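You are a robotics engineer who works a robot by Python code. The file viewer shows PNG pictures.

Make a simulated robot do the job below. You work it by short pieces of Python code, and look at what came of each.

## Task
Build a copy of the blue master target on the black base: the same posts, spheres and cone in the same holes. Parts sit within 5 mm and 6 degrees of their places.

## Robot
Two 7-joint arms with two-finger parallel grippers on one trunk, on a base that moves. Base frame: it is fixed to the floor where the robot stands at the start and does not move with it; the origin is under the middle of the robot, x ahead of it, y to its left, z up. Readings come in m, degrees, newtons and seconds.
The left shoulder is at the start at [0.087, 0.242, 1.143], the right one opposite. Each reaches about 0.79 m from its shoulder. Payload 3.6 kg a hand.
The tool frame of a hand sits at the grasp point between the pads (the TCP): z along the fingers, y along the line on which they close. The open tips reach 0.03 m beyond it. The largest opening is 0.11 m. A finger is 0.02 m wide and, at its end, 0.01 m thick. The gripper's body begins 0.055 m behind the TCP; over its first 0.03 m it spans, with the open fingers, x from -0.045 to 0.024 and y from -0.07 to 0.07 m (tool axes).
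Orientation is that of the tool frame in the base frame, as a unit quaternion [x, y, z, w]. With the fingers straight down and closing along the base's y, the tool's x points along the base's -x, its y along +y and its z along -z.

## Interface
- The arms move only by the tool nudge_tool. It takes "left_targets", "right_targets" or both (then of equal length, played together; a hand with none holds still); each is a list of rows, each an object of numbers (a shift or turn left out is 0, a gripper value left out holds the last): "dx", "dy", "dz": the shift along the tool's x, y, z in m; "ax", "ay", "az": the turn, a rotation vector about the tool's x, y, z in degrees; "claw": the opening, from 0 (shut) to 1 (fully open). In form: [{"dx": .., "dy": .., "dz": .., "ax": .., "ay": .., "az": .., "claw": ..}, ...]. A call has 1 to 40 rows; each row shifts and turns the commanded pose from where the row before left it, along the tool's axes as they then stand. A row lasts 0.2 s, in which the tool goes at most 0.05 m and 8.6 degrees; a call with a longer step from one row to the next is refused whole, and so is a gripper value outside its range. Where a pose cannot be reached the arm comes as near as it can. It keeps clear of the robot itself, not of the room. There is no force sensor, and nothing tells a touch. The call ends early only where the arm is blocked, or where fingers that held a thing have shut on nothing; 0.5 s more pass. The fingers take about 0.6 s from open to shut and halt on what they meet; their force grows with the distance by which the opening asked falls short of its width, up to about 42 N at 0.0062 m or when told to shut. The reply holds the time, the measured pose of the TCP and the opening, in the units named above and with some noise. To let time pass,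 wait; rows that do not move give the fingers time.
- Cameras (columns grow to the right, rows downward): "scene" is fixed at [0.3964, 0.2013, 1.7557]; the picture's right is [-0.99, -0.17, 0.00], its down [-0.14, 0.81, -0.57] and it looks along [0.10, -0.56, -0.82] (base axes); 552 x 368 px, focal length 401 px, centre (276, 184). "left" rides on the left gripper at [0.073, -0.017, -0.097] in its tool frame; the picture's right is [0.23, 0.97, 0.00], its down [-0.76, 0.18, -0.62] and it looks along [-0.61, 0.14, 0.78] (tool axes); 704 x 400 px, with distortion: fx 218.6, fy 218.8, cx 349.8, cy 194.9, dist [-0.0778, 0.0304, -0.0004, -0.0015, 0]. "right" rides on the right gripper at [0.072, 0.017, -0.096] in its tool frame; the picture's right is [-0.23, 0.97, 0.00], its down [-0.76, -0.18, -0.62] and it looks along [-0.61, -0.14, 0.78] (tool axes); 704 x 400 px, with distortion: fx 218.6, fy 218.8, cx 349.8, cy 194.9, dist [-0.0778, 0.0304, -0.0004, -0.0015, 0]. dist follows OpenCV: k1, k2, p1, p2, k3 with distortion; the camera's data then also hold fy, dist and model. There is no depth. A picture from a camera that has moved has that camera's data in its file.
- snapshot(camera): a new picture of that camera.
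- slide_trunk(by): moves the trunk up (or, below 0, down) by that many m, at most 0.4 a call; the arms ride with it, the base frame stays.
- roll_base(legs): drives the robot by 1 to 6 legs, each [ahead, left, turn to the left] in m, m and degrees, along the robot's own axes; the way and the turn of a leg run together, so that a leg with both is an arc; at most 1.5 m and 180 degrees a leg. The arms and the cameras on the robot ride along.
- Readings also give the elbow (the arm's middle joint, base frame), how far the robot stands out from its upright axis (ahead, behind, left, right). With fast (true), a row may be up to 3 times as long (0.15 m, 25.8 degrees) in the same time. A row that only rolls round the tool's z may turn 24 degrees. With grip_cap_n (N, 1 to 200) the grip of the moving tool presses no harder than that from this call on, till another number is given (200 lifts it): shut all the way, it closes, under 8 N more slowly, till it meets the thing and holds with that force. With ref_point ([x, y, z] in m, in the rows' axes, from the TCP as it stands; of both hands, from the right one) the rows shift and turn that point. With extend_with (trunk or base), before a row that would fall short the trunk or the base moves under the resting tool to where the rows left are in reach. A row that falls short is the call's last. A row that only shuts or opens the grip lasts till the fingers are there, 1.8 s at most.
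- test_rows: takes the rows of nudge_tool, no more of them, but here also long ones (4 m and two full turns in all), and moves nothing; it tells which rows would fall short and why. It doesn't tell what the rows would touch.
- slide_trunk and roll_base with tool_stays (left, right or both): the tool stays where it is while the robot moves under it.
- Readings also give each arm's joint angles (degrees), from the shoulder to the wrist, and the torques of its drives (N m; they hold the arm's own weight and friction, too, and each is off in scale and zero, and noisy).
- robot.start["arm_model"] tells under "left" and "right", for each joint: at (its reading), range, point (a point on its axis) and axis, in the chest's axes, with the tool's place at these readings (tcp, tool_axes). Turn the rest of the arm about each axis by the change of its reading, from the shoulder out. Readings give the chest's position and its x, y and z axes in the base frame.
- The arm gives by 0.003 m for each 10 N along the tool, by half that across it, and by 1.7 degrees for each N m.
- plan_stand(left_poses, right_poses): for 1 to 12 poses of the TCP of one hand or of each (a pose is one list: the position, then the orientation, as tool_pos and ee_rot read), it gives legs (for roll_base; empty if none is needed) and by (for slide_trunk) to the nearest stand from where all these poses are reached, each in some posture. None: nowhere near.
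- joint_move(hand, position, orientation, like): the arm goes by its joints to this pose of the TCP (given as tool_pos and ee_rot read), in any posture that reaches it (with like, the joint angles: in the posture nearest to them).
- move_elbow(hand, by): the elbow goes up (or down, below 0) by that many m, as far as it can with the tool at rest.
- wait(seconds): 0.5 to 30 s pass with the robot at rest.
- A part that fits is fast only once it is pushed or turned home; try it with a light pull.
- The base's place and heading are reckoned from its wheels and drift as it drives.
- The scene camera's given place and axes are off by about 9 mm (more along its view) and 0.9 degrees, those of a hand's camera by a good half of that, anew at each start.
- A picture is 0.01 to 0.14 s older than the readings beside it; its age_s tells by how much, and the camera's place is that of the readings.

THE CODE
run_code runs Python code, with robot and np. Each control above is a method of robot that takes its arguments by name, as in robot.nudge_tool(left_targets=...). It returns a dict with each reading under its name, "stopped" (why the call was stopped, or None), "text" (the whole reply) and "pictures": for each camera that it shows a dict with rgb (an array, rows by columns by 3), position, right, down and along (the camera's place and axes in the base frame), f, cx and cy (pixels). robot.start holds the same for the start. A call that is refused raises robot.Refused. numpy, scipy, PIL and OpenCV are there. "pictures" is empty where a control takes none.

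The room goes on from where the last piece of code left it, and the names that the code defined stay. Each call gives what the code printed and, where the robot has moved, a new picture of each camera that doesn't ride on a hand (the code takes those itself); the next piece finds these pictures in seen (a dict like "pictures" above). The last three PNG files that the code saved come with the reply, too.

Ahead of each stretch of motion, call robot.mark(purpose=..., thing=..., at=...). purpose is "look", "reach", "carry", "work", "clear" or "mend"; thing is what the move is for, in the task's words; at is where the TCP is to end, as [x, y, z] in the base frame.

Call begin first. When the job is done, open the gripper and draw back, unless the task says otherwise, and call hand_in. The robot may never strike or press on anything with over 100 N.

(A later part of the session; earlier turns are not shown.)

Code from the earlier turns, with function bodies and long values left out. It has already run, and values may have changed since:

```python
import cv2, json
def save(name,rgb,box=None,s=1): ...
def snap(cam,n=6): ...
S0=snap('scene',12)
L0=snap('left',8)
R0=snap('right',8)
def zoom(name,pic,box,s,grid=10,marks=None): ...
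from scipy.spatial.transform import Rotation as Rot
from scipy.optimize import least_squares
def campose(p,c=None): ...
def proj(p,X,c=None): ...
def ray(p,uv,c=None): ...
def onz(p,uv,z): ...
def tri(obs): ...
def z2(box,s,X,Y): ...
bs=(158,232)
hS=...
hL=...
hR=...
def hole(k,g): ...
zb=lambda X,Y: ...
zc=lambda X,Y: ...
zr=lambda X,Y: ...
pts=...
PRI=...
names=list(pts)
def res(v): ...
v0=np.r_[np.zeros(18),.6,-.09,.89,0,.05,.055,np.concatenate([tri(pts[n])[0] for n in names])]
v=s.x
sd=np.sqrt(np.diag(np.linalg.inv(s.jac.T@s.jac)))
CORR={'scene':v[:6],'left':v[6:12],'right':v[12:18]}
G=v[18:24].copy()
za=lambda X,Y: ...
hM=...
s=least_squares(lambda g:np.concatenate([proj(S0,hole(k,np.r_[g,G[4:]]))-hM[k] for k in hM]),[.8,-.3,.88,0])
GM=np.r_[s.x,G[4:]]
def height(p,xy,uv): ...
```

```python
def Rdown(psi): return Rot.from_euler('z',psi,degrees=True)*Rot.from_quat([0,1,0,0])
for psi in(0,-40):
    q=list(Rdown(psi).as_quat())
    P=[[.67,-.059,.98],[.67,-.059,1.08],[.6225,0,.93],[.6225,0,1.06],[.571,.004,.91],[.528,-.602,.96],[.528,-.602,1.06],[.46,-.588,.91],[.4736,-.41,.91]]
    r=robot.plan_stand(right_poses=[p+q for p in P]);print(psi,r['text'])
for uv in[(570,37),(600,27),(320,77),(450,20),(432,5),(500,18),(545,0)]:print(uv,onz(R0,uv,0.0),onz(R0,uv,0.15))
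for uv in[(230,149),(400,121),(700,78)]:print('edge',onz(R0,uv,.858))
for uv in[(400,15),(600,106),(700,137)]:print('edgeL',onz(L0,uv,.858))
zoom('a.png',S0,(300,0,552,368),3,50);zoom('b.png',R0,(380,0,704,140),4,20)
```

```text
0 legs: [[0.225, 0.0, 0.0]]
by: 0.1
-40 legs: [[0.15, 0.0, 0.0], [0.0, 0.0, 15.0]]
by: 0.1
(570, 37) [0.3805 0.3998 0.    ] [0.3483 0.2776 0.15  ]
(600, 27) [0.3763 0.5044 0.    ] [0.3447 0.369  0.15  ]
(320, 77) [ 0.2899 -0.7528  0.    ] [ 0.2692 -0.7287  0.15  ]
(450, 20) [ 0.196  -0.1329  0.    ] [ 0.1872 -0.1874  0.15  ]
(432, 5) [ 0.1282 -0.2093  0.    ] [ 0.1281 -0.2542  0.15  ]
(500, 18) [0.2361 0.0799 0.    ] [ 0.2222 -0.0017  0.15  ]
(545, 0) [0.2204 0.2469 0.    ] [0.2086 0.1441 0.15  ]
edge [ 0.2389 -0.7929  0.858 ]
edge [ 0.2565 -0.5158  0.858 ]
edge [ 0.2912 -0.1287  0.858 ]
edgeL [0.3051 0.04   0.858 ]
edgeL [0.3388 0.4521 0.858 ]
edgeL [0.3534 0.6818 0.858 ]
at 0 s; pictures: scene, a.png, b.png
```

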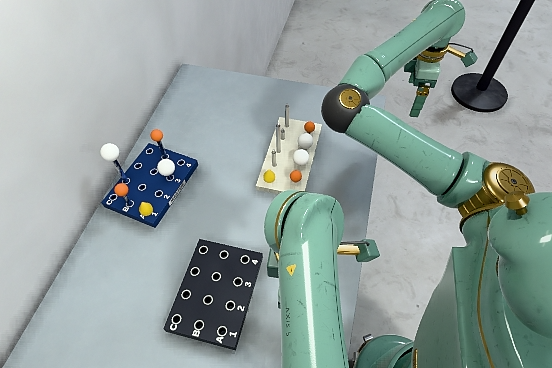

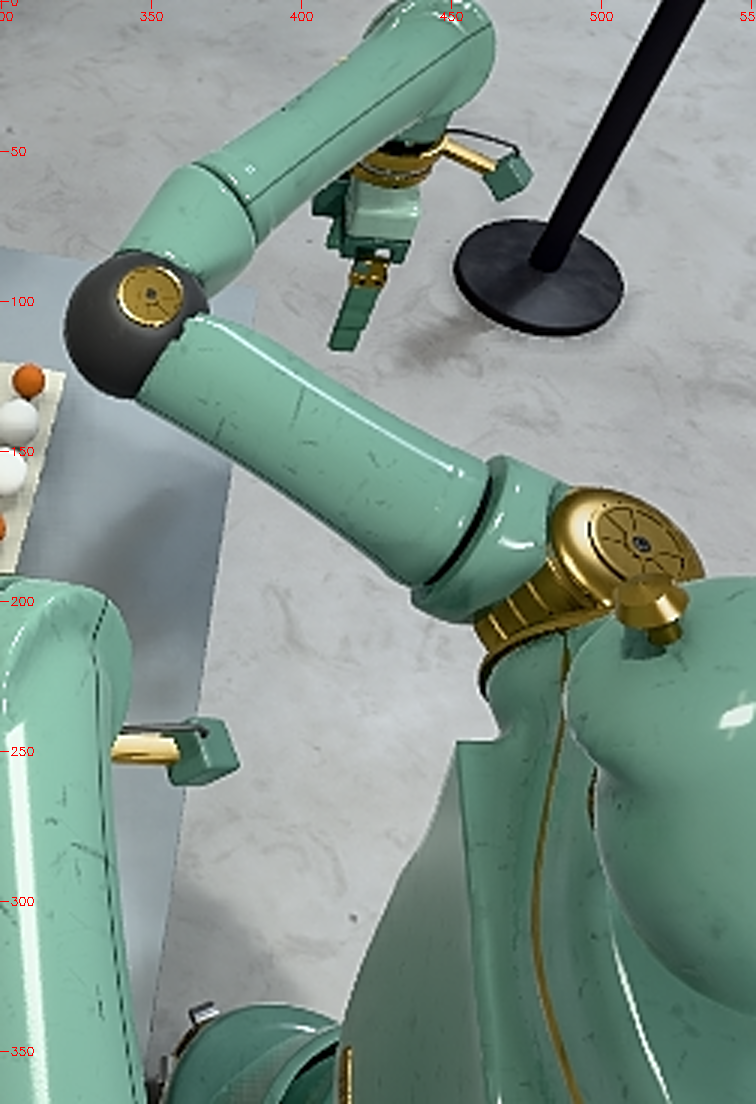

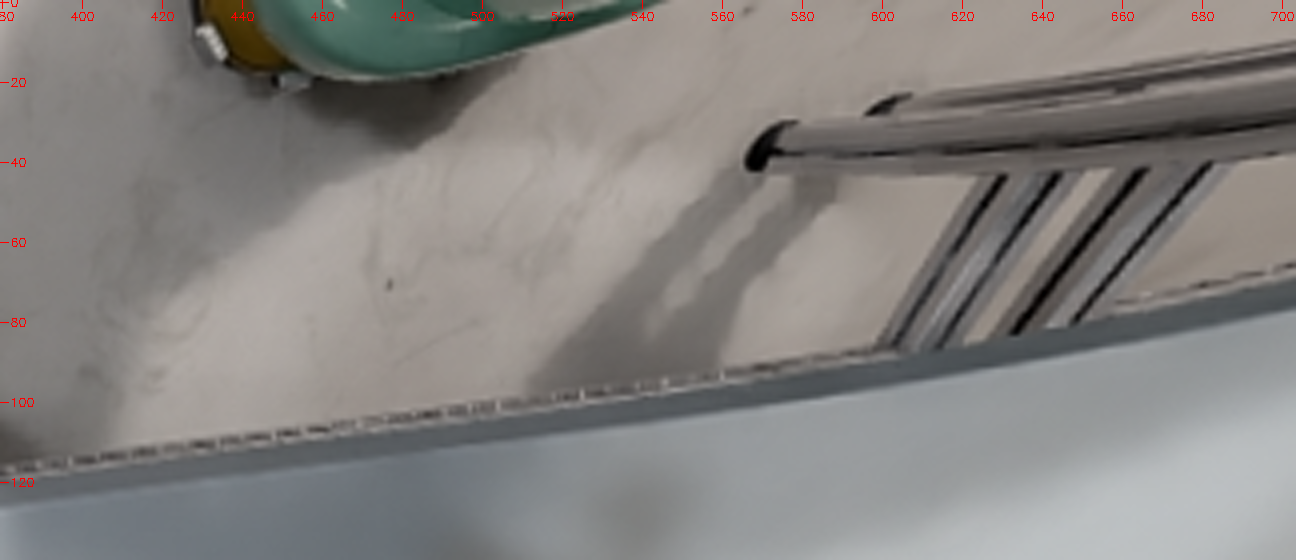

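```python
ST=robot.start
CMD={h:(np.array(ST[h+'_tool_pos']),Rot.from_quat(ST[h+'_ee_rot'])) for h in('left','right')}
def rows_from(pose,poses):
    p0,R0_=pose;rows=[]
    for w in poses:
        p,R=w[0],w[1];d=R0_.inv().apply(np.array(p)-p0);a=(R0_.inv()*R).as_rotvec(degrees=True)
        r=dict(dx=float(d[0]),dy=float(d[1]),dz=float(d[2]),ax=float(a[0]),ay=float(a[1]),az=float(a[2]))
        if len(w)>2 and w[2] is not None:r['claw']=float(w[2])
        rows.append(r);p0,R0_=np.array(p),R
    return rows
for psi in(0,-40):
  for P in([.67,-.059,.985],[.6225,0,.935],[.571,.004,.915],[.61,-.167,.96],[.562,-.107,.91],[.528,-.602,.96]):
    r=robot.test_rows(right_targets=rows_from(CMD['right'],[([.5,-.5,1.06],Rdown(psi)),([P[0],P[1],P[2]+.04],Rdown(psi)),(P,Rdown(psi))]))
    print(psi,P,r['text'])
```

```text
0 [0.67, -0.059, 0.985] right hand would fall short: row 2, 3 (row 2: joint 2, 3 at its end (1 is at the shoulder); short by 0.132 m and 0.0 degrees; the last pose is in reach with the trunk moved by -0.05 m; with extend_with the robot looks for a place from which the rows are in reach)
0 [0.6225, 0, 0.935] right hand would fall short: row 2, 3 (row 2: joint 2, 3 at its end (1 is at the shoulder); short by 0.268 m and 0.0 degrees; another posture of the arm reaches the last pose; with extend_with the robot looks for a place from which the rows are in reach)
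0 [0.571, 0.004, 0.915] right hand would fall short: row 2, 3 (row 2: joint 2, 3 at its end (1 is at the shoulder); short by 0.288 m and 0.0 degrees; another posture of the arm reaches the last pose; with extend_with the robot looks for a place from which the rows are in reach)
0 [0.61, -0.167, 0.96] right hand would fall short: row 2, 3 (row 2: joint 2, 3 at its end (1 is at the shoulder); short by 0.067 m and 0.0 degrees; another posture of the arm reaches the last pose; with extend_with the robot looks for a place from which the rows are in reach)
0 [0.562, -0.107, 0.91] right hand would fall short: row 2, 3 (row 2: joint 2, 3 at its end (1 is at the shoulder); short by 0.175 m and 0.0 degrees; another posture of the arm reaches the last pose; with extend_with the robot looks for a place from which the rows are in reach)
0 [0.528, -0.602, 0.96] every row is in reach
-40 [0.67, -0.059, 0.985] right hand would fall short: row 2, 3 (row 2: joint 2, 7 at its end (1 is at the shoulder); short by 0.167 m and 1.0 degrees; the last pose is in reach with the trunk moved by -0.05 m; with extend_with the robot looks for a place from which the rows are in reach)
-40 [0.6225, 0, 0.935] right hand would fall short: row 2, 3 (row 2: joint 2, 3 at its end (1 is at the shoulder); short by 0.268 m and 0.0 degrees; another posture of the arm reaches the last pose; with extend_with the robot looks for a place from which the rows are in reach)
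-40 [0.571, 0.004, 0.915] right hand would fall short: row 2, 3 (row 2: joint 2, 3 at its end (1 is at the shoulder); short by 0.288 m and 0.0 degrees; another posture of the arm reaches the last pose; with extend_with the robot looks for a place from which the rows are in reach)
-40 [0.61, -0.167, 0.96] right hand would fall short: row 2, 3 (row 2: joint 2, 3, 7 at its end (1 is at the shoulder); short by 0.067 m and 0.0 degrees; another posture of the arm reaches the last pose; with extend_with the robot looks for a place from which the rows are in reach)
-40 [0.562, -0.107, 0.91] right hand would fall short: row 2, 3 (row 2: joint 2, 3 at its end (1 is at the shoulder); short by 0.175 m and 0.0 degrees; another posture of the arm reaches the last pose; with extend_with the robot looks for a place from which the rows are in reach)
-40 [0.528, -0.602, 0.96] every row is in reach
at 0 s; pictures: scene
```

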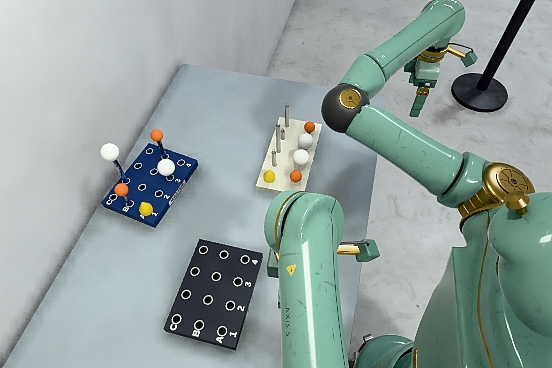

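```python
AM=ST['arm_model']
def chest(r): return np.array(r['chest position']),np.array(r['chest axes']).T
def fk(h,q,ch):
    m=AM[h];R=np.eye(3);t=np.zeros(3);P=[]
    for i in range(7):
        a=np.array(m['axis'][i]);a=a/np.linalg.norm(a);p=np.array(m['point'][i]);P.append(R@p+t)
        Ri=cv2.Rodrigues(a*np.radians(q[i]-m['at'][i]))[0];t=R@(p-Ri@p)+t;R=R@Ri
    c,C=ch
    return c+C@(R@np.array(m['tcp'])+t),C@R@np.array(m['tool_axes']).T,np.array([c+C@p for p in P])
ch0=chest(ST)
print(fk('right',ST['right_joint angles'],ch0));print(fk('left',ST['left_joint angles'],ch0))
def ik(h,p,R,ch,q0,w=1e-4):
    rg=np.array(AM[h]['range']);Rm=R.as_matrix()
    def f(q):
        a,B,_=fk(h,q,ch);return np.r_[a-p,.2*cv2.Rodrigues(Rm.T@B)[0].ravel(),w*np.radians(q-q0)]
    s=least_squares(f,np.clip(q0,rg[:,0]+1,rg[:,1]-1),bounds=(rg[:,0],rg[:,1]),max_nfev=60)
    return s.x,np.linalg.norm(s.fun[:6]),np.min(np.minimum(s.x-rg[:,0],rg[:,1]-s.x))
rng=np.random.default_rng(0)
ch1=(ch0[0]+[.07,0,0],ch0[1])
rg=np.array(AM['right']['range'])
for P in([.6225,0,.935],[.5,-.55,.92]):
    out=[]
    for i in range(40):
        q,e,m=ik('right',np.array(P),Rdown(0),ch1,rng.uniform(rg[:,0],rg[:,1]))
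        if e<1e-3:out.append((m,q))
    print(P)
    for m,q in sorted(out,key=lambda x:-x[0]):print(round(m),np.round(q),fk('right',q,ch1)[2][3])
```

```text
(array([ 0.1996, -0.5803,  1.0838]), array([[-1.0001,  0.0011, -0.0003],
       [ 0.0011,  1.    , -0.0001],
       [ 0.0003, -0.0001, -1.0001]]), array([[ 0.0873, -0.1747,  1.143 ],
       [ 0.0873, -0.2427,  1.143 ],
       [ 0.1754, -0.2688,  1.1609],
       [ 0.3715, -0.356 ,  1.211 ],
       [ 0.331 , -0.44  ,  1.2368],
       [ 0.1996, -0.5803,  1.2739],
       [ 0.1996, -0.5803,  1.2188]]))
(array([ 0.4117, -0.0108,  1.1688]), array([[-1.    ,  0.0004,  0.0002],
       [ 0.0004,  1.    ,  0.0008],
       [-0.0002,  0.0008, -1.    ]]), array([[ 0.0874,  0.1727,  1.1429],
       [ 0.0874,  0.2407,  1.1429],
       [ 0.1597,  0.2572,  1.2001],
       [ 0.3342,  0.2668,  1.3342],
       [ 0.3744,  0.1813,  1.3542],
       [ 0.4117, -0.0109,  1.3589],
       [ 0.4117, -0.0109,  1.3038]]))
[0.6225, 0, 0.935]
29 [  97.    6.  -88.   70.  122. -110.  100.] [ 0.4701 -0.246   1.1237]
28 [ 105.    5. -101.   70.  128.  -98.   94.] [ 0.4701 -0.2431  1.1626]
23 [ 101.    6.  -93.   70. -122.  105. -149.] [ 0.4707 -0.246   1.1405]
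22 [  79.    0.  -58.   70.  112. -142.  113.] [ 0.4532 -0.2196  1.0421]
15 [  92.    5.  -79.   70. -142.  119. -157.] [ 0.4677 -0.2433  1.0994]
8 [  74.   -4.  -47.   70.  111. -156.  119.] [ 0.442  -0.1999  1.019 ]
6 [ 126.   -7. -138.   70.  158.  -69.   70.] [ 0.4444 -0.1869  1.2557]
5 [  72.   -5.  -45.   70.  112. -159.  121.] [ 0.4392 -0.1948  1.0145]
3 [  72.   -5.  -44.   70.  112. -161.  122.] [ 0.438  -0.1928  1.0128]
0 [  71.   -6.  -42.   70.  113. -164.  123.] [ 0.4358 -0.1888  1.0097]
0 [ 71.  -6. -42.  70. 144. 164. 155.] [ 0.4358 -0.1887  1.0096]
[0.5, -0.55, 0.92]
44 [  51.   83.  -41.   91.  120. -109.   41.] [ 0.2106 -0.5502  1.1141]
38 [-21. 104.  13.  91. 126. -84.  29.] [ 0.2242 -0.544   1.1976]
36 [-19. 106.   9.  91. 128. -81.  27.] [ 0.2281 -0.5409  1.2087]
35 [  28.   71.   -5.   91.  119. -129.   50.] [ 0.2164 -0.5373  1.0538]
31 [ 119.   85. -116.   91.  122.  -99.   36.] [ 0.2131 -0.5511  1.1484]
25 [124.   7. 122.  91. -98. -68. -65.] [ 0.445  -0.3035  1.2514]
25 [  35.   79.  -20.   91. -139.  117.  146.] [ 0.2111 -0.547   1.0904]
24 [ 78.   1.  71.  91.  61. 139.  42.] [ 0.4474 -0.277   1.0293]
24 [ 78.   1.  71.  91.  61. 139.  42.] [ 0.4478 -0.2767  1.0303]
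22 [ 76.   2.  70.  91.  60. 142.  41.] [ 0.445  -0.2791  1.024 ]
22 [ 86.  -1.  80.  91.  61. 125.  49.] [ 0.4604 -0.2665  1.0667]
21 [ 91.  -2.  85.  91.  61. 116.  52.] [ 0.4658 -0.2631  1.0913]
21 [ 94.  -2.  88.  91.  61. 112.  54.] [ 0.4678 -0.2623  1.1049]
20 [  59.   84.  -50.   91. -128.  107.  152.] [ 0.2106 -0.5507  1.1206]
19 [  72.   85.  -65.   91. -126.  105.  153.] [ 0.211  -0.5511  1.128 ]
17 [ 101.   85.  -96.   91. -121.  101.  155.] [ 0.212  -0.5513  1.1401]
16 [  28.   62.    5.   91.  121. -148.   59.] [ 0.2293 -0.5184  1.0124]
14 [  73.    3.   66.   91.    1. -150.  -20.] [ 0.4372 -0.2862  1.0089]
13 [-23. 134. -18.  91. -49.  51. 150.] [ 0.2983 -0.4726  1.3028]
13 [ -24.  101.   20.   91. -107.   88.  159.] [ 0.2203 -0.5469  1.1847]
9 [-25. 138. -20.  91. -41.  48. 146.] [ 0.3096 -0.4606  1.309 ]
9 [-22. 132. -16.  91. 155. -52.  -0.] [ 0.2921 -0.4791  1.2985]
6 [  70.    5.   62.   91.   13. -158.  -11.] [ 0.4294 -0.2936  0.9959]
5 [ 70.   5.  62.  91.  55. 159.  31.] [ 0.4291 -0.2938  0.9955]
2 [ 144.   82. -145.   91. -113.   94.  158.] [ 0.2159 -0.5497  1.1661]
2 [-29. 145. -27.  91. -21.  45. 134.] [ 0.3368 -0.4312  1.3176]
2 [ 30.  56.  10.  91. 161. 162. 102.] [ 0.24   -0.5042  0.9913]
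2 [145.  26. 145.  91.   3.  45. 115.] [ 0.3712 -0.3927  1.3161]
1 [ 30.  56.  10.  91. 161. 163. 102.] [ 0.2402 -0.504   0.991 ]
1 [ 30.  56.   9.  91. 163. 161. 104.] [ 0.2391 -0.5053  0.9927]
1 [  30.   56.   10.   91.  128. -163.   69.] [ 0.2406 -0.5035  0.9903]
0 [ 30.  57.   9.  91. 164. 161. 104.] [ 0.2388 -0.5057  0.9933]
at 0 s; pictures: none, as the robot has not moved
```

```python
PSI=35;RW=Rdown(PSI)
q0=np.array(ST['right_joint angles'])
for seed in([95,85,-90,95,121,-105,5],[120,85,-110,95,121,-105,5],[60,85,-45,95,121,-105,5],[30,75,0,95,121,-125,5],[95,85,-90,95,-121,105,120]):
    q1,e,m=ik('right',np.array([.40,-.53,1.09]),RW,ch0,np.array(seed,float));print(np.round(q1),e,m)
    for t in np.linspace(0,1,7):
        a,B,P=fk('right',q0+t*(q1-q0),ch0);print('  ',a,B[:,2],P[3])
def Rleft(yaw,down): return Rot.from_euler('z',yaw,degrees=True)*Rot.from_euler('y',-(90-down),degrees=True)*Rot.from_quat([0,1,0,0])
RL=Rleft(-68,27);camL=np.array([.449,.234,.945]);PL=camL-RL.apply([.073,-.017,-.097]);print(PL,RL.as_matrix())
PL0=PL-[.075,0,0]
print(robot.test_rows(left_targets=rows_from(CMD['left'],[(PL0,RL)]))['text'])
rgL=np.array(AM['left']['range']);out=[]
for i in range(25):
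    q,e,m=ik('left',PL0,RL,ch0,rng.uniform(rgL[:,0],rgL[:,1]))
    if e<1e-3:out.append((m,q))
for m,q in sorted(out,key=lambda x:-x[0]):print(round(m),np.round(q),fk('left',q,ch0)[2][3])
```

```text
[ 110.   86.  -75.   96.  157. -152.   40.] 4.092078659334718e-08 6.867013758666673
   [ 0.1996 -0.5803  1.0838] [-0.0003 -0.0001 -1.0001] [ 0.3715 -0.356   1.211 ]
   [ 0.0332 -0.6501  1.2675] [-0.625  -0.5295 -0.5737] [ 0.3447 -0.4065  1.2147]
   [-0.0037 -0.5585  1.5348] [-0.829  -0.3513  0.4351] [ 0.3126 -0.4487  1.214 ]
   [ 0.1804 -0.3763  1.6624] [-0.1394  0.3422  0.9293] [ 0.2766 -0.4839  1.2081]
   [ 0.4215 -0.3034  1.5271] [0.6913 0.6512 0.3133] [ 0.2363 -0.5132  1.1966]
   [ 0.4933 -0.3883  1.2737] [ 0.6638  0.3795 -0.6446] [ 0.1904 -0.5364  1.18  ]
   [ 0.4  -0.53  1.09] [-0.      0.     -1.0001] [ 0.1378 -0.5516  1.1594]
[ 146.   85. -113.   96.  154. -145.   34.] 9.260900923510447e-07 10.260865594926685
   [ 0.1996 -0.5803  1.0838] [-0.0003 -0.0001 -1.0001] [ 0.3715 -0.356   1.211 ]
   [ 0.0183 -0.6344  1.2996] [-0.6005 -0.5641 -0.5668] [ 0.3366 -0.4042  1.2431]
   [-0.0457 -0.4891  1.5678] [-0.8803 -0.2572  0.3987] [ 0.2967 -0.4436  1.2615]
   [ 0.1396 -0.2822  1.6843] [-0.1992  0.4983  0.8439] [ 0.2557 -0.4776  1.2641]
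   [ 0.4073 -0.2534  1.5525] [0.7117 0.6491 0.2688] [ 0.2149 -0.5082  1.25  ]
   [ 0.4949 -0.3883  1.2977] [ 0.7138  0.2741 -0.6446] [ 0.1736 -0.5343  1.2189]
   [ 0.4  -0.53  1.09] [-0.      0.     -1.0001] [ 0.1323 -0.5515  1.172 ]
[  92.   85.  -55.   96.  160. -157.   44.] 2.976665863663866e-08 3.8313189123119855
   [ 0.1996 -0.5803  1.0838] [-0.0003 -0.0001 -1.0001] [ 0.3715 -0.356   1.211 ]
   [ 0.0398 -0.6576  1.2501] [-0.6389 -0.5132 -0.5731] [ 0.3482 -0.4069  1.1997]
   [ 0.0161 -0.592   1.5125] [-0.7991 -0.396   0.4524] [ 0.318  -0.45    1.1882]
   [ 0.2017 -0.4251  1.6417] [-0.0913  0.2624  0.9607] [ 0.2821 -0.4859  1.1769]
   [ 0.4276 -0.3353  1.507 ] [0.693  0.6419 0.3282] [ 0.241  -0.5149  1.1663]
   [ 0.4875 -0.3948  1.2587] [ 0.6321  0.4293 -0.6451] [ 0.1942 -0.537   1.1575]
   [ 0.4  -0.53  1.09] [-0.      0.     -1.0001] [ 0.1414 -0.5513  1.1518]
[  86.   84.  -48.   96.  162. -160.   47.] 3.153880417933839e-08 2.017269747299366
   [ 0.1996 -0.5803  1.0838] [-0.0003 -0.0001 -1.0001] [ 0.3715 -0.356   1.211 ]
   [ 0.042  -0.6603  1.244 ] [-0.6441 -0.509  -0.5711] [ 0.3493 -0.4069  1.1943]
   [ 0.023  -0.6034  1.5043] [-0.7866 -0.4112  0.4608] [ 0.3194 -0.4502  1.1789]
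   [ 0.2093 -0.4416  1.6327] [-0.0695  0.2377  0.9689] [ 0.2834 -0.4862  1.1656]
   [ 0.4289 -0.3467  1.4977] [0.6944 0.6411 0.3269] [ 0.2418 -0.5151  1.1553]
   [ 0.4836 -0.3978  1.2524] [ 0.6157  0.4475 -0.6486] [ 0.1949 -0.537   1.149 ]
   [ 0.4  -0.53  1.09] [-0.      0.     -1.0001] [ 0.1431 -0.5511  1.1483]
[ 118.   86.  -83.   96. -148.  151.   94.] 3.247663104277156e-08 13.453174781063353
   [ 0.1996 -0.5803  1.0838] [-0.0003 -0.0001 -1.0001] [ 0.3715 -0.356   1.211 ]
   [ 0.0743 -0.5273  1.2092] [-0.3875  0.0926 -0.9173] [ 0.3431 -0.4061  1.221 ]
   [ 0.0464 -0.4055  1.3196] [-0.5306  0.3967 -0.7491] [ 0.3098 -0.4478  1.2247]
   [ 0.1378 -0.2972  1.3722] [-0.332   0.6843 -0.6493] [ 0.2731 -0.4828  1.2208]
   [ 0.2917 -0.2823  1.3405] [ 0.0258  0.6994 -0.7143] [ 0.2329 -0.5123  1.2089]
   [ 0.4047 -0.3784  1.2324] [ 0.2026  0.4022 -0.8929] [ 0.1878 -0.536   1.1889]
   [ 0.4  -0.53  1.09] [-0.      0.     -1.0001] [ 0.1365 -0.5517  1.1621]
[0.5096 0.1295 0.966 ] [[-0.1701  0.9272  0.3338]
 [ 0.4209  0.3746 -0.8261]
 [-0.891   0.     -0.454 ]]
every row is in reach
13 [  97.   70. -105.  131.   96.  -17.  -14.] [0.2217 0.5233 1.1256]
13 [ 109.   68. -120.  131.  -87.   10.  158.] [0.2299 0.5197 1.1496]
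13 [ 91.  70. -99. 131. -94.  19. 158.] [0.2183 0.5241 1.1153]
13 [ 46.  65. -48. 131.  96. -41.  -8.] [0.1928 0.5134 1.0301]
13 [ 72.  70. -77. 131. -98.  27. 156.] [0.2082 0.5237 1.0837]
13 [  22.   -1.   11.  131.  113. -136.   11.] [0.1771 0.2397 0.8426]
13 [  22.    0.   10.  131.  112. -133.   10.] [0.1758 0.2472 0.8423]
13 [  22.   -1.   11.  131.  113. -136.   11.] [0.1771 0.2396 0.8426]
13 [  44.   64.  -45.  131. -106.   42.  150.] [0.1911 0.5114 1.0238]
13 [  22.   34.   -9.  131. -128.   84.  130.] [0.1652 0.4129 0.8929]
11 [-55. 118.  42. 131.   4.   1.  75.] [0.2443 0.508  1.1888]
6 [  21.    6.    7.  131. -158.  124.  101.] [0.1713 0.2766 0.8431]
5 [ 127.   61. -142.  131. -118.   -3. -161.] [0.2477 0.5043 1.1976]
2 [ 124.   63. -138.  131.  162.   -1.  -82.] [0.2436 0.5088 1.1867]
2 [ 25. -13.  17. 131. 162. 162.  61.] [0.19   0.1803 0.853 ]
1 [ 129.   60. -144.  131. -106.   -4. -171.] [0.2502 0.5015 1.2038]
1 [ 124.   63. -138.  131.  163.   -1.  -83.] [0.2436 0.5088 1.1868]
0 [-35. 147.   9. 131.  84.  39. -12.] [0.2971 0.4091 1.3038]
0 [ -35.  147.    9.  131.  -75.  -40. -172.] [0.2975 0.4079 1.3045]
0 [ 125.   62. -139.  131. -164.   -1. -116.] [0.2447 0.5076 1.1898]
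at 0 s; pictures: scene
```

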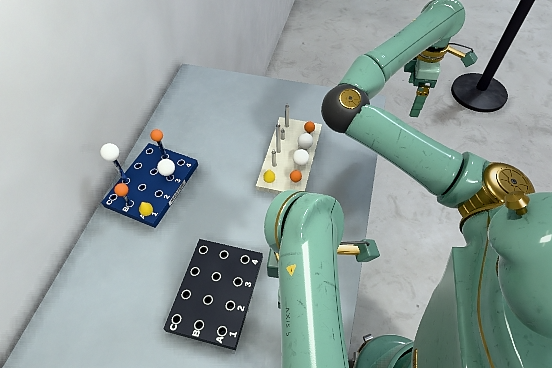

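```python
PSI=55;RW=Rdown(PSI)
for T in(np.array([.476,-.502,1.06]),np.array([.45,-.54,1.06]),np.array([.35,-.54,1.0])):
  print(T)
  for a in(20,40,60,80,100,120,140):
    q1,e,m=ik('right',T,RW,ch0,np.array([a,70,10-a,85,-130,130,90.]),w=1e-3)
    A=[fk('right',q0+t*(q1-q0),ch0) for t in np.linspace(0,1,21)];X=np.array([x[0] for x in A]);d=(T-X[0])/np.linalg.norm(T-X[0]);Y=X-X[0];s_=np.clip(Y@d,0,np.linalg.norm(T-X[0]))
    print(np.round(q1),round(e,4),round(m),'dev',np.linalg.norm(Y-np.outer(s_,d),axis=1).max().round(3),'minz',X[:,2].min().round(3),'elb',min(x[2][3][2] for x in A).round(3))
ch1=(ch0[0]+[.06,0,0],ch0[1]);q=np.array([95,70,-80,85,-130,130,90.])
for P in([.536,-.502,1.06],[.536,-.502,.98],[.6,-.3,1.04],[.67,-.059,1.05],[.6225,0,.935],[.571,.004,.915],[.562,-.107,.91],[.5,-.3,1.0],[.474,-.41,.91],[.46,-.588,.91],[.46,-.588,1.0]):
    q,e,m=ik('right',np.array(P),RW,ch1,q);print(P,np.round(q),round(e,4),round(m),fk('right',q,ch1)[2][3])
```

```text
[ 0.476 -0.502  1.06 ]
[  86.   70.  -50.   86. -164.  155.   71.] 0.0 0 dev 0.385 minz 1.06 elb 1.129
[  89.   71.  -54.   86. -160.  152.   74.] 0.0 4 dev 0.392 minz 1.06 elb 1.134
[  94.   72.  -61.   86. -153.  147.   78.] 0.0 11 dev 0.404 minz 1.06 elb 1.143
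[ 102.   73.  -72.   86. -146.  141.   83.] 0.0 18 dev 0.421 minz 1.06 elb 1.155
[ 113.   74.  -86.   86. -138.  134.   88.] 0.0 26 dev 0.443 minz 1.06 elb 1.17
[ 123.   74.  -99.   86. -131.  129.   91.] 0.0 33 dev 0.461 minz 1.06 elb 1.183
[ 141.   72. -122.   86. -119.  120.   96.] 0.0 25 dev 0.494 minz 1.06 elb 1.209
[ 0.45 -0.54  1.06]
[  81.   75.  -45.   85. -164.  155.   65.] 0.0 0 dev 0.378 minz 1.06 elb 1.129
[  84.   76.  -49.   85. -160.  152.   68.] 0.0 4 dev 0.386 minz 1.06 elb 1.134
[  90.   77.  -57.   85. -154.  147.   72.] 0.0 10 dev 0.399 minz 1.06 elb 1.142
[ 100.   78.  -70.   85. -147.  142.   76.] 0.0 17 dev 0.418 minz 1.06 elb 1.153
[ 114.   79.  -86.   85. -140.  136.   80.] 0.0 24 dev 0.441 minz 1.06 elb 1.165
[ 129.   79. -105.   85. -133.  131.   84.] 0.0 31 dev 0.466 minz 1.06 elb 1.179
[ 145.   77. -124.   85. -125.  124.   88.] 0.0 23 dev 0.49 minz 1.06 elb 1.196
[ 0.35 -0.54  1.  ]
[ -12.   75.   44.  108. -159.  150.   71.] 0.0 5 dev 0.247 minz 1.0 elb 0.994
[  57.  104.  -46.  108. -114.  106.   99.] 0.0 36 dev 0.388 minz 1.0 elb 1.128
[  71.  102.  -56.  108. -120.  112.   97.] 0.0 36 dev 0.395 minz 1.0 elb 1.143
[  87.  100.  -70.  108. -125.  118.   94.] 0.0 36 dev 0.405 minz 1.0 elb 1.156
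[ 106.   99.  -86.  108. -131.  123.   91.] 0.0 33 dev 0.415 minz 1.0 elb 1.143
[ 124.  100. -102.  108. -136.  128.   88.] 0.0 28 dev 0.424 minz 1.0 elb 1.128
[ 141.  101. -116.  108. -142.  134.   84.] 0.0 22 dev 0.431 minz 1.0 elb 1.113
[0.536, -0.502, 1.06] [ 106.   73.  -77.   86. -142.  138.   85.] 0.0 22 [ 0.2624 -0.5337  1.1606]
[0.536, -0.502, 0.98] [ 103.   76.  -88.   89. -128.  116.  100.] 0.0 36 [ 0.2497 -0.5389  1.1482]
[0.6, -0.3, 1.04] [ 111.   50.  -89.   90. -125.  122.  124.] 0.0 39 [ 0.3658 -0.4637  1.1836]
[0.67, -0.059, 1.05] [ 112.    7.  -93.   53. -120.  118.  132.] 0.0 30 [ 0.4544 -0.2491  1.2053]
[0.6225, 0, 0.935] [  98.    5.  -89.   67. -128.  109.  152.] 0.0 20 [ 0.4604 -0.2399  1.1281]
[0.571, 0.004, 0.915] [  98.    9.  -94.   82. -124.  103.  166.] 0.0 6 [ 0.4597 -0.2624  1.1276]
[0.562, -0.107, 0.91] [ 101.   28.  -98.   98. -121.   99.  165.] 0.0 7 [ 0.4361 -0.3646  1.1403]
[0.5, -0.3, 1.0] [ 130.   63. -116.  118. -110.  101.  145.] 0.0 26 [ 0.2995 -0.5076  1.2132]
[0.474, -0.41, 0.91] [ 119.   81. -119.  116. -120.   95.  131.] 0.0 28 [ 0.2243 -0.5463  1.1541]
[0.46, -0.588, 0.91] [ 123.   90. -120.   89. -120.   99.   94.] 0.0 27 [ 0.175  -0.5549  1.1387]
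[0.46, -0.588, 1.0] [ 126.   90. -107.   89. -132.  122.   82.] 0.0 32 [ 0.1756 -0.5548  1.1472]
at 0 s; pictures: none, as the robot has not moved
```

```python
T=np.array([.476,-.502,1.06])
q2_,e,m=ik('right',T,RW,ch0,np.array([90,70,-55,85,-155,150,75.]),w=1e-3);print(q2_)
X0=fk('right',q0,ch0)[0]
def cost(qm):
    r=[]
    for k,(a,b) in enumerate(((q0,qm),(qm,q2_))):
        for t in np.linspace(.25,1,4):
            x,B,P=fk('right',a+t*(b-a),ch0);u=(k+t)/2
            r+=list((x-(X0+u*(T-X0)+[0,0,.02*np.sin(np.pi*u)]))*[1,1,1.5]);r+=list(.07*(B[:,2]-[0,0,-1]))
    return np.array(r)
s=least_squares(cost,np.array([55,35,10,100,-60,140,35.]),bounds=(rg[:,0]+10,rg[:,1]-10));qm=s.x;print(np.round(qm),s.cost)
for a,b in((q0,qm),(qm,q2_)):
    for t in np.linspace(0,1,6):
        x,B,P=fk('right',a+t*(b-a),ch0);print(x,B[:,2],B[:,0],P[3])
```

```text
[  90.4923   71.3687  -56.3637   85.8837 -157.274   150.1255   75.5032]
[  17.   40.   58.   55.  -87.  154. -143.] 0.0731715120268252
[ 0.1996 -0.5803  1.0838] [-0.0003 -0.0001 -1.0001] [-1.0001  0.0011  0.0003] [ 0.3715 -0.356   1.211 ]
[ 0.1514 -0.5765  1.0936] [-0.5804  0.2123 -0.7862] [-0.7692 -0.4599  0.4436] [ 0.3683 -0.3791  1.1168]
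[ 0.1418 -0.5771  1.1353] [-0.8942  0.3799 -0.237 ] [-0.4476 -0.7733  0.4492] [ 0.3341 -0.4013  1.0327]
[ 0.1852 -0.5824  1.1638] [-0.7774  0.5029  0.378 ] [-0.4176 -0.8619  0.2877] [ 0.2758 -0.4224  0.9686]
[ 0.255  -0.5914  1.1363] [-0.2999  0.5874  0.7517] [-0.5828 -0.7366  0.3431] [ 0.2029 -0.4423  0.9308]
[ 0.2981 -0.6025  1.0425] [0.2789 0.6425 0.7138] [-0.5985 -0.465   0.6524] [ 0.1264 -0.4609  0.9214]
[ 0.2981 -0.6025  1.0425] [0.2789 0.6425 0.7138] [-0.5985 -0.465   0.6524] [ 0.1264 -0.4609  0.9214]
[ 0.405  -0.5178  1.0816] [0.1832 0.9178 0.3522] [ 0.3513 -0.3958  0.8486] [ 0.1824 -0.4789  0.9601]
[ 0.4607 -0.4479  1.0945] [ 0.0823  0.988  -0.1309] [ 0.9491 -0.0376  0.3129] [ 0.2185 -0.4936  1.0085]
[ 0.485  -0.4219  1.0847] [ 0.0343  0.8029 -0.5952] [ 0.8705 -0.3166 -0.377 ] [ 0.2339 -0.5066  1.0586]
[ 0.4896 -0.445   1.0692] [ 0.0244  0.4299 -0.9026] [ 0.2302 -0.881  -0.4134] [ 0.2302 -0.5188  1.1034]
[ 0.476 -0.502  1.06 ] [-0.      0.     -1.0001] [-0.5736 -0.8192 -0.    ] [ 0.2109 -0.5307  1.1372]
at 0 s; pictures: none, as the robot has not moved
```

```python
def cost(qm):
    r=[]
    for k,(a,b) in enumerate(((q0,qm),(qm,q2_))):
        for t in np.linspace(.25,1,4):
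            x,B,P=fk('right',a+t*(b-a),ch0);u=(k+t)/2
            r+=list((x-(X0+u*(T-X0)+[0,0,.02*np.sin(np.pi*u)]))*[1,1,1.5]);r+=list(.12*(B[:,2]-[0,0,-1]));r+=list(.1*(B[:,0]-Rdown(PSI*u).as_matrix()[:,0]))
    return np.array(r)
s=least_squares(cost,np.array([55,35,10,100,-60,140,35.]),bounds=(rg[:,0]+12,rg[:,1]-12));qm=s.x;print(np.round(qm),s.cost)
for a,b in((q0,qm),(qm,q2_)):
    for t in np.linspace(0,1,6):
        x,B,P=fk('right',a+t*(b-a),ch0);print(x,B[:,2],B[:,0],P[3])
# does the arm find the way by itself?
for way in ([([.40,-.55,1.08],Rleft(-30,40)),([.55,-.25,1.08],Rleft(0,40)),([.55,0,1.0],RW)],
            [([.45,-.55,1.1],Rleft(-30,20)),([.6,-.2,1.1],Rleft(0,20)),([.55,0,1.0],RW)],
            [([.55,-.6,1.05],Rdown(20)),([.66,-.3,1.05],RW),([.55,0,1.0],RW)],
            [([.476,-.502,1.06],RW),([.6,-.3,1.0],RW),([.55,0,1.0],RW)]):
    print(robot.test_rows(right_targets=rows_from(CMD['right'],way))['text'])
```

```text
[ -38.   71.   86.  113. -152.  152.  104.] 0.15579597027515701
[ 0.1996 -0.5803  1.0838] [-0.0003 -0.0001 -1.0001] [-1.0001  0.0011  0.0003] [ 0.3715 -0.356   1.211 ]
[ 0.0654 -0.5018  1.0944] [-0.5978  0.5444 -0.5885] [-0.3472  0.4859  0.8022] [ 0.341  -0.4102  1.0667]
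[ 0.0696 -0.4376  1.1934] [-0.3555  0.9347 -0.011 ] [0.8063 0.3126 0.5023] [ 0.243  -0.458   0.9767]
[ 0.1798 -0.428   1.2224] [ 0.2871  0.9565 -0.0525] [ 0.8011 -0.2699 -0.5343] [ 0.1282 -0.4977  0.9654]
[ 0.2734 -0.4765  1.1604] [ 0.5383  0.5932 -0.5986] [-0.2363 -0.5755 -0.7829] [ 0.049  -0.5279  1.0188]
[ 0.3067 -0.5526  1.0858] [ 0.2315  0.0114 -0.9728] [-0.9271 -0.3005 -0.2241] [ 0.0338 -0.5475  1.0935]
[ 0.3067 -0.5526  1.0858] [ 0.2315  0.0114 -0.9728] [-0.9271 -0.3005 -0.2241] [ 0.0338 -0.5475  1.0935]
[ 0.3449 -0.5389  1.0494] [ 0.1999  0.1467 -0.9688] [-0.8823 -0.4032 -0.2432] [ 0.0715 -0.5462  1.0662]
[ 0.3888 -0.516   1.0294] [ 0.1473  0.2173 -0.965 ] [-0.809  -0.5349 -0.2439] [ 0.1168 -0.5429  1.0577]
[ 0.4292 -0.4951  1.0261] [ 0.0873  0.2096 -0.9739] [-0.7163 -0.6662 -0.2076] [ 0.1603 -0.5385  1.0692]
[ 0.4597 -0.4877  1.0371] [ 0.0367  0.1293 -0.991 ] [-0.6282 -0.7682 -0.1236] [ 0.1937 -0.534   1.0978]
[ 0.476 -0.502  1.06 ] [-0.      0.     -1.0001] [-0.5736 -0.8192 -0.    ] [ 0.2109 -0.5307  1.1372]
right hand would fall short: row 3 (row 3: joint 2, 6 at its end (1 is at the shoulder); short by 0.223 m and 62.0 degrees; another posture of the arm reaches the last pose; with extend_with the robot looks for a place from which the rows are in reach)
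every row is in reach
right hand would fall short: row 3 (row 3: joint 2, 3 at its end (1 is at the shoulder); short by 0.207 m and 0.0 degrees; another posture of the arm reaches the last pose; with extend_with the robot looks for a place from which the rows are in reach)
right hand would fall short: row 3 (row 3: joint 2, 3 at its end (1 is at the shoulder); short by 0.237 m and 0.0 degrees; another posture of the arm reaches the last pose; with extend_with the robot looks for a place from which the rows are in reach)
at 0 s; pictures: scene
```

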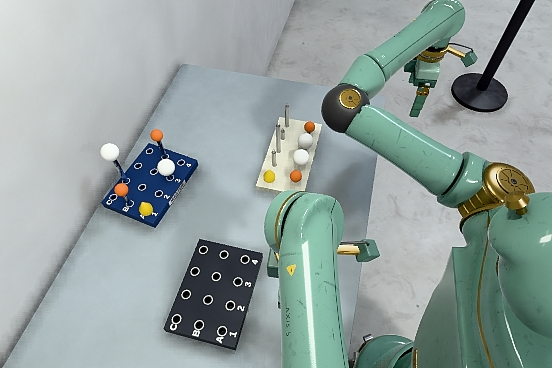

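```python
PSI=35;RW=Rdown(PSI)
q2_,e,m=ik('right',T,RW,ch0,np.array([100,70,-70,85,140,-140,25.]),w=1e-3);print(q2_,e,m)
def cost(qm):
    r=[]
    for k,(a,b) in enumerate(((q0,qm),(qm,q2_))):
        for t in np.linspace(.25,1,4):
            x,B,P=fk('right',a+t*(b-a),ch0);u=(k+t)/2
            r+=list((x-(X0+u*(T-X0)+[0,0,.06*np.sin(np.pi*u)]))*[1,1,1]);r+=list(.03*(B[:,2]-[0,0,-1]));r+=list(.03*(B[:,0]-Rdown(PSI*u).as_matrix()[:,0]))
    return np.array(r)
s=least_squares(cost,np.array([25,35,0,105,85,0,15.]),bounds=(rg[:,0]+12,rg[:,1]-12));qm=s.x;print(np.round(qm),s.cost)
for a,b in((q0,qm),(qm,q2_)):
    for t in np.linspace(0,1,6):
        x,B,P=fk('right',a+t*(b-a),ch0);print(x,B[:,2],B[:,0],P[3],P[5])
tail=[(T,RW),([.476,-.502,.98],RW),([.476,-.502,1.02],RW),([.6,-.06,1.02],RW),([.56,0,.94],RW)]
for pm in([.40,-.5,1.1],[.45,-.4,1.1],[.45,-.3,1.1],[.5,-.4,1.15],[.5,-.3,1.15]):
  for yaw in(-20,10,40):
    for dn in(10,30,50):
      t=robot.test_rows(right_targets=rows_from(CMD['right'],[(pm,Rleft(yaw,dn))]+tail))['text']
      print(pm,yaw,dn,t[:75].replace('right hand would fall short',''))
```

```text
[ 102.1505   73.083   -72.0128   85.8577  143.5793 -140.8376   32.244 ] 8.253413042000869e-07 20.420679567104884
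[-20.  67.  16.  79. -21. 152. 160.] 0.09473967788194826
[ 0.1996 -0.5803  1.0838] [-0.0003 -0.0001 -1.0001] [-1.0001  0.0011  0.0003] [ 0.3715 -0.356   1.211 ] [ 0.1996 -0.5803  1.2739]
[ 0.1282 -0.6003  1.1151] [-0.5776 -0.0121 -0.8163] [-0.6064  0.6758  0.4191] [ 0.3508 -0.4034  1.0881] [ 0.238  -0.598   1.2702]
[ 0.1184 -0.6018  1.18  ] [-0.9499  0.0277 -0.3114] [0.0067 0.9977 0.0681] [ 0.2788 -0.4454  0.9999] [ 0.2989 -0.6071  1.2391]
[ 0.1751 -0.589   1.2199] [-0.9394  0.127   0.3187] [-0.1189  0.7509 -0.6497] [ 0.1848 -0.4813  0.9646] [ 0.3536 -0.6131  1.1593]
[ 0.2575 -0.5685  1.1902] [-0.5472  0.2818  0.7882] [-0.8033  0.0879 -0.5891] [ 0.1012 -0.5104  0.9806] [ 0.3614 -0.6221  1.0404]
[ 0.3035 -0.5486  1.0909] [0.0188 0.4746 0.8801] [-0.7875 -0.5353  0.3055] [ 0.052  -0.5325  1.0288] [ 0.2998 -0.6388  0.9238]
[ 0.3035 -0.5486  1.0909] [0.0188 0.4746 0.8801] [-0.7875 -0.5353  0.3055] [ 0.052  -0.5325  1.0288] [ 0.2998 -0.6388  0.9238]
[ 0.4596 -0.5188  1.1062] [0.4363 0.4246 0.7934] [-0.8484  0.4881  0.2053] [ 0.1033 -0.5317  1.0227] [ 0.3766 -0.5995  0.9555]
[ 0.6065 -0.5391  1.0972] [0.8901 0.1293 0.4372] [-0.2103  0.9673  0.142 ] [ 0.1507 -0.5311  1.0379] [ 0.4373 -0.5636  1.0142]
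[ 0.6579 -0.5221  1.0402] [ 0.9636  0.0638 -0.2597] [-0.1349  0.9546 -0.2658] [ 0.186  -0.5311  1.0701] [ 0.4748 -0.5342  1.0896]
[ 0.5869 -0.4793  1.0131] [ 0.5254  0.1796 -0.8317] [-0.7913  0.4625 -0.4   ] [ 0.2044 -0.5318  1.1118] [ 0.4871 -0.5134  1.1712]
[ 0.476 -0.502  1.06 ] [-0.      0.     -1.0001] [-0.8192 -0.5736 -0.    ] [ 0.2044 -0.5332  1.1551] [ 0.476 -0.502  1.25 ]
[0.4, -0.5, 1.1] -20 10 : row 1, 5, 6 (row 1: joint 4 at its end (1 is a
[0.4, -0.5, 1.1] -20 30 : row 5, 6 (row 5: joint 2, 3 at its end (1 is a
[0.4, -0.5, 1.1] -20 50 : row 5, 6 (row 5: joint 2, 3 at its end (1 is a
[0.4, -0.5, 1.1] 10 10 : row 5, 6 (row 5: joint 2, 3 at its end (1 is a
[0.4, -0.5, 1.1] 10 30 : row 5, 6 (row 5: joint 2, 3 at its end (1 is a
[0.4, -0.5, 1.1] 10 50 : row 5, 6 (row 5: joint 2, 3 at its end (1 is a
[0.4, -0.5, 1.1] 40 10 : row 5, 6 (row 5: joint 2, 3 at its end (1 is a
[0.4, -0.5, 1.1] 40 30 : row 5, 6 (row 5: joint 2, 3 at its end (1 is a
[0.4, -0.5, 1.1] 40 50 : row 5, 6 (row 5: joint 2, 3 at its end (1 is a
[0.45, -0.4, 1.1] -20 10 : row 1, 2, 5, 6 (row 1: joint 4 at its end (1 i
[0.45, -0.4, 1.1] -20 30 : row 1, 5, 6 (row 1: joint 2, 4 at its end (1 i
[0.45, -0.4, 1.1] -20 50 : row 5, 6 (row 5: joint 2, 3 at its end (1 is a
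[0.45, -0.4, 1.1] 10 10 : row 5, 6 (row 5: joint 2, 3 at its end (1 is a
[0.45, -0.4, 1.1] 10 30 : row 5, 6 (row 5: joint 2, 3 at its end (1 is a
[0.45, -0.4, 1.1] 10 50 : row 5, 6 (row 5: joint 2, 3 at its end (1 is a
[0.45, -0.4, 1.1] 40 10 : row 5, 6 (row 5: joint 2, 3 at its end (1 is a
[0.45, -0.4, 1.1] 40 30 : row 5, 6 (row 5: joint 2, 3 at its end (1 is a
[0.45, -0.4, 1.1] 40 50 : row 5, 6 (row 5: joint 2, 3 at its end (1 is a
[0.45, -0.3, 1.1] -20 10 : row 1, 2, 5, 6 (row 1: joint 4 at its end (1 i
[0.45, -0.3, 1.1] -20 30 : row 1, 2, 5, 6 (row 1: joint 4 at its end (1 i
[0.45, -0.3, 1.1] -20 50 : row 1, 2, 5, 6 (row 1: the arm would meet the 
[0.45, -0.3, 1.1] 10 10 : row 1, 2, 5, 6 (row 1: joint 4 at its end (1 i
[0.45, -0.3, 1.1] 10 30 : row 1, 2, 5, 6 (row 1: joint 2, 4 at its end (
[0.45, -0.3, 1.1] 10 50 : row 1, 5, 6 (row 1: joint 1, 2 at its end (1 i
[0.45, -0.3, 1.1] 40 10 : row 5, 6 (row 5: joint 2, 3 at its end (1 is a
[0.45, -0.3, 1.1] 40 30 : row 5, 6 (row 5: joint 2, 3 at its end (1 is a
[0.45, -0.3, 1.1] 40 50 : row 5, 6 (row 5: joint 2, 3 at its end (1 is a
[0.5, -0.4, 1.15] -20 10 : row 5, 6 (row 5: joint 2, 6 at its end (1 is a
[0.5, -0.4, 1.15] -20 30 : row 5, 6 (row 5: joint 2, 3 at its end (1 is a
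[0.5, -0.4, 1.15] -20 50 : row 5, 6 (row 5: joint 2, 3 at its end (1 is a
[0.5, -0.4, 1.15] 10 10 : row 5, 6 (row 5: joint 2, 3 at its end (1 is a
[0.5, -0.4, 1.15] 10 30 : row 5, 6 (row 5: joint 2, 3 at its end (1 is a
[0.5, -0.4, 1.15] 10 50 : row 5, 6 (row 5: joint 2, 3 at its end (1 is a
[0.5, -0.4, 1.15] 40 10 : row 5, 6 (row 5: joint 2, 3 at its end (1 is a
[0.5, -0.4, 1.15] 40 30 : row 5, 6 (row 5: joint 2, 3 at its end (1 is a
[0.5, -0.4, 1.15] 40 50 : row 5, 6 (row 5: joint 2, 3 at its end (1 is a
[0.5, -0.3, 1.15] -20 10 : row 1, 2, 5, 6 (row 1: joint 4 at its end (1 i
[0.5, -0.3, 1.15] -20 30 : row 1, 2, 5, 6 (row 1: the arm would meet the 
[0.5, -0.3, 1.15] -20 50 : row 1, 2, 5, 6 (row 1: the arm would meet the 
[0.5, -0.3, 1.15] 10 10 : row 5, 6 (row 5: joint 2, 3 at its end (1 is a
[0.5, -0.3, 1.15] 10 30 : row 1, 5, 6 (row 1: joint 1, 2 at its end (1 i
[0.5, -0.3, 1.15] 10 50 : row 1, 5, 6 (row 1: joint 1, 2 at its end (1 i
[0.5, -0.3, 1.15] 40 10 : row 5, 6 (row 5: joint 2, 3 at its end (1 is a
[0.5, -0.3, 1.15] 40 30 : row 5, 6 (row 5: joint 2, 3 at its end (1 is a
[0.5, -0.3, 1.15] 40 50 : row 5, 6 (row 5: joint 2, 3 at its end (1 is a
at 0 s; pictures: scene
```

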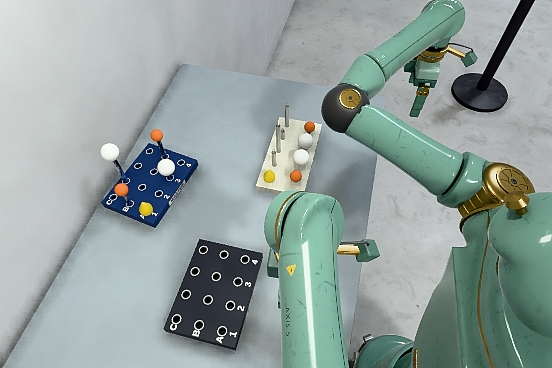

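```python
lo=np.array([0,10,-30,60,20,-50,-60.]);hi=np.array([60,70,40,130,140,40,80.])
s=least_squares(cost,np.array([25,35,0,105,85,0,15.]),bounds=(lo,hi));qm=s.x;print(np.round(qm),s.cost)
def show(seq,h='right',ch=ch0):
  for a,b in zip(seq,seq[1:]):
    for t in np.linspace(0,1,7):
        x,B,P=fk(h,a+t*(b-a),ch);print(x,B[:,2],B[:,0],P[3],P[5])
    print()
show([q0,qm,q2_])
for p,yaw,dn,seed in(([.46,-.58,1.13],-20,15,[35,35,10,115,80,-10,10]),([.44,-.58,1.11],-10,10,[25,45,10,115,80,-10,10])):
    qq,e,m=ik('right',np.array(p),Rleft(yaw,dn),ch0,np.array(seed,float),w=1e-3);print(np.round(qq),e,m);show([q0,qq,q2_])
```

```text
[  0.  32.  40. 102.  20.  40.  80.] 0.14722045926553662
[ 0.1996 -0.5803  1.0838] [-0.0003 -0.0001 -1.0001] [-1.0001  0.0011  0.0003] [ 0.3715 -0.356   1.211 ] [ 0.1996 -0.5803  1.2739]
[ 0.1281 -0.5952  1.1002] [-0.5629 -0.0704 -0.8236] [-0.8223  0.1497  0.5491] [ 0.3736 -0.368   1.1193] [ 0.2351 -0.5818  1.2567]
[ 0.0962 -0.6072  1.1599] [-0.9261 -0.1362 -0.352 ] [-0.3774  0.32    0.869 ] [ 0.347  -0.3796  1.0331] [ 0.2722 -0.5813  1.2268]
[ 0.1245 -0.6148  1.228 ] [-0.9506 -0.1879  0.2472] [0.1257 0.495  0.8598] [ 0.2954 -0.3908  0.9613] [ 0.3051 -0.579   1.181 ]
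[ 0.208  -0.6172  1.2619] [-0.6215 -0.2207  0.7517] [0.4761 0.6556 0.5861] [ 0.2251 -0.4016  0.9106] [ 0.3261 -0.5752  1.119 ]
[ 0.3156 -0.615   1.2291] [-0.0599 -0.2353  0.9701] [0.5746 0.7866 0.2263] [ 0.1443 -0.412   0.8854] [ 0.3269 -0.5702  1.0448]
[ 0.4002 -0.6096  1.1215] [ 0.5214 -0.238   0.8195] [ 0.4725  0.8802 -0.045 ] [ 0.0617 -0.422   0.8872] [ 0.3011 -0.5643  0.9659]

[ 0.4002 -0.6096  1.1215] [ 0.5214 -0.238   0.8195] [ 0.4725  0.8802 -0.045 ] [ 0.0617 -0.422   0.8872] [ 0.3011 -0.5643  0.9659]
[ 0.5514 -0.5525  1.1255] [ 0.7993 -0.1847  0.572 ] [ 0.3059  0.9441 -0.1226] [ 0.1405 -0.4452  0.9097] [ 0.3995 -0.5174  1.0169]
[ 0.6461 -0.4542  1.1199] [0.9719 0.1    0.2134] [-0.0118  0.925  -0.3799] [ 0.2005 -0.4659  0.9542] [ 0.4614 -0.4732  1.0794]
[ 0.666  -0.3797  1.0926] [ 0.9097  0.3395 -0.2395] [-0.4125  0.6688 -0.6186] [ 0.2364 -0.4848  1.011 ] [ 0.4932 -0.4442  1.1382]
[ 0.628  -0.3717  1.06  ] [ 0.6555  0.3528 -0.6678] [-0.7517  0.2186 -0.6223] [ 0.2467 -0.5024  1.0696] [ 0.5035 -0.4387  1.187 ]
[ 0.5573 -0.4232  1.0481] [ 0.3156  0.1895 -0.9298] [-0.9059 -0.2316 -0.3547] [ 0.2341 -0.5187  1.1202] [ 0.4973 -0.4592  1.2248]
[ 0.476 -0.502  1.06 ] [-0.      0.     -1.0001] [-0.8192 -0.5736 -0.    ] [ 0.2044 -0.5332  1.1551] [ 0.476 -0.502  1.25 ]

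[  8.  51.  47. 122.  67. -82.  38.] 1.364346020394403e-05 21.80568605989224
[ 0.1996 -0.5803  1.0838] [-0.0003 -0.0001 -1.0001] [-1.0001  0.0011  0.0003] [ 0.3715 -0.356   1.211 ] [ 0.1996 -0.5803  1.2739]
[ 0.0668 -0.6091  1.122 ] [-0.6918 -0.1512 -0.7061] [-0.7117 -0.0229  0.7022] [ 0.3666 -0.384   1.1262] [ 0.1983 -0.5803  1.2561]
[ 0.0185 -0.6268  1.2527] [-0.9623 -0.2706  0.027 ] [0.012  0.0569 0.9984] [ 0.3357 -0.4104  1.0512] [ 0.2013 -0.5753  1.2475]
[ 0.0998 -0.624   1.3832] [-0.5964 -0.306   0.7421] [0.7319 0.1723 0.6593] [ 0.2847 -0.4352  0.994 ] [ 0.2131 -0.5658  1.2421]
[ 0.2689 -0.6046  1.4122] [ 0.1833 -0.2741  0.9441] [ 0.9642  0.2377 -0.1181] [ 0.2221 -0.4581  0.9595] [ 0.2341 -0.5525  1.2329]
[ 0.4194 -0.5842  1.3065] [ 0.8336 -0.2532  0.4911] [ 0.5422  0.2037 -0.8153] [ 0.1572 -0.4789  0.9491] [ 0.261  -0.536   1.2132]
[ 0.46 -0.58  1.13] [ 0.9078 -0.3303 -0.2588] [-0.2432  0.0885 -0.966 ] [ 0.0988 -0.4974  0.9606] [ 0.2875 -0.5172  1.1792]

[ 0.46 -0.58  1.13] [ 0.9078 -0.3303 -0.2588] [-0.2432  0.0885 -0.966 ] [ 0.0988 -0.4974  0.9606] [ 0.2875 -0.5172  1.1792]
[ 0.5201 -0.5087  1.1042] [ 0.8869 -0.0805 -0.4549] [-0.4546  0.0232 -0.8904] [ 0.1511 -0.504   0.9821] [ 0.3516 -0.4934  1.1906]
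[ 0.5477 -0.4524  1.0857] [ 0.7645  0.077  -0.64  ] [-0.6261 -0.1479 -0.7657] [ 0.1904 -0.5096  1.015 ] [ 0.4024 -0.467   1.2073]
[ 0.5506 -0.4257  1.0708] [ 0.5848  0.1198 -0.8024] [-0.7361 -0.3373 -0.5869] [ 0.2145 -0.5149  1.0537] [ 0.4395 -0.4484  1.2233]
[ 0.537  -0.4306  1.0613] [ 0.3839  0.0818 -0.9198] [-0.7941 -0.4791 -0.374 ] [ 0.2237 -0.5204  1.0929] [ 0.464  -0.4461  1.236 ]
[ 0.5114 -0.4598  1.0584] [ 0.1834  0.0237 -0.9828] [-0.8173 -0.5519 -0.1659] [ 0.2193 -0.5266  1.128 ] [ 0.4765 -0.4642  1.2451]
[ 0.476 -0.502  1.06 ] [-0.      0.     -1.0001] [-0.8192 -0.5736 -0.    ] [ 0.2044 -0.5332  1.1551] [ 0.476 -0.502  1.25 ]

[ -8.  48.  57. 121.  77. -62.  18.] 1.0033937414124498e-05 23.326057932402108
[ 0.1996 -0.5803  1.0838] [-0.0003 -0.0001 -1.0001] [-1.0001  0.0011  0.0003] [ 0.3715 -0.356   1.211 ] [ 0.1996 -0.5803  1.2739]
[ 0.0781 -0.6124  1.1036] [-0.6652 -0.1509 -0.7313] [-0.729  -0.0805  0.6798] [ 0.3664 -0.382   1.1125] [ 0.2045 -0.5837  1.2425]
[ 0.0245 -0.6384  1.2124] [-0.9557 -0.2908 -0.0463] [-0.0324 -0.0526  0.9981] [ 0.3275 -0.4069  1.0263] [ 0.2061 -0.5832  1.2212]
[ 0.086  -0.6467  1.3329] [-0.6566 -0.3562  0.6649] [0.6988 0.0448 0.714 ] [ 0.2633 -0.4303  0.9639] [ 0.2107 -0.579   1.2066]
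[ 0.2366 -0.6335  1.3719] [ 0.078  -0.3263  0.9421] [ 0.9902  0.1352 -0.0352] [ 0.1857 -0.4522  0.9316] [ 0.2218 -0.5714  1.1928]
[ 0.3859 -0.6061  1.2842] [ 0.7766 -0.2381  0.5834] [ 0.622   0.1419 -0.7701] [ 0.1079 -0.4723  0.9306] [ 0.2383 -0.5608  1.1734]
[ 0.44 -0.58  1.11] [ 0.9699 -0.171  -0.1736] [-0.171   0.0301 -0.9849] [ 0.0418 -0.4905  0.9565] [ 0.2557 -0.5475  1.143 ]

[ 0.44 -0.58  1.11] [ 0.9699 -0.171  -0.1736] [-0.171   0.0301 -0.9849] [ 0.0418 -0.4905  0.9565] [ 0.2557 -0.5475  1.143 ]
[ 0.5098 -0.4992  1.0775] [ 0.9237  0.1187 -0.3643] [-0.3712  0.0419 -0.9277] [ 0.1106 -0.4992  0.9644] [ 0.3342 -0.5217  1.1468]
[ 0.5436 -0.4294  1.0605] [ 0.7702  0.3097 -0.5577] [-0.5529 -0.1119 -0.8258] [ 0.1664 -0.5062  0.9927] [ 0.3972 -0.4882  1.1664]
[ 0.5492 -0.3952  1.0494] [ 0.5677  0.3453 -0.7474] [-0.6747 -0.3252 -0.6627] [ 0.204  -0.5124  1.0339] [ 0.4413 -0.4608  1.1914]
[ 0.5373 -0.4028  1.0448] [ 0.364   0.2535 -0.8963] [-0.7466 -0.496  -0.4434] [ 0.2215 -0.5187  1.0796] [ 0.4681 -0.4509  1.2151]
[ 0.5129 -0.4434  1.0492] [ 0.1742  0.1125 -0.9783] [-0.7916 -0.575  -0.207 ] [ 0.2204 -0.5257  1.1221] [ 0.4797 -0.4647  1.2351]
[ 0.476 -0.502  1.06 ] [-0.      0.     -1.0001] [-0.8192 -0.5736 -0.    ] [ 0.2044 -0.5332  1.1551] [ 0.476 -0.502  1.25 ]
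at 0 s; pictures: none, as the robot has not moved
```

```python
import time
t0=time.time();good=[];n=0
tail=[(T,RW),([.476,-.502,.98],RW),([.59,-.06,1.02],RW),([.52,0,.92],RW)]
while time.time()-t0<50:
    p1=rng.uniform([.36,-.66,1.05],[.56,-.48,1.16]);y1=rng.uniform(-60,10);d1=rng.uniform(-20,50)
    p2=rng.uniform([.48,-.56,1.06],[.64,-.30,1.18]);y2=rng.uniform(-40,50);d2=rng.uniform(-20,45)
    way=[(p1,Rleft(y1,d1)),(p2,Rleft(y2,d2))];n+=1
    t=robot.test_rows(right_targets=rows_from(CMD['right'],way+tail))['text']
    if t.startswith('every'):
        L=np.linalg.norm(p1-CMD['right'][0])+np.linalg.norm(p2-p1)+np.linalg.norm(T-p2)
        good.append((L,p1,y1,d1,p2,y2,d2))
print(n)
for g in sorted(good,key=lambda g:g[0]):print(round(g[0],2),g[1].round(2),round(g[2]),round(g[3]),g[4].round(2),round(g[5]),round(g[6]))
```

```text
110
at 0 s; pictures: scene
```

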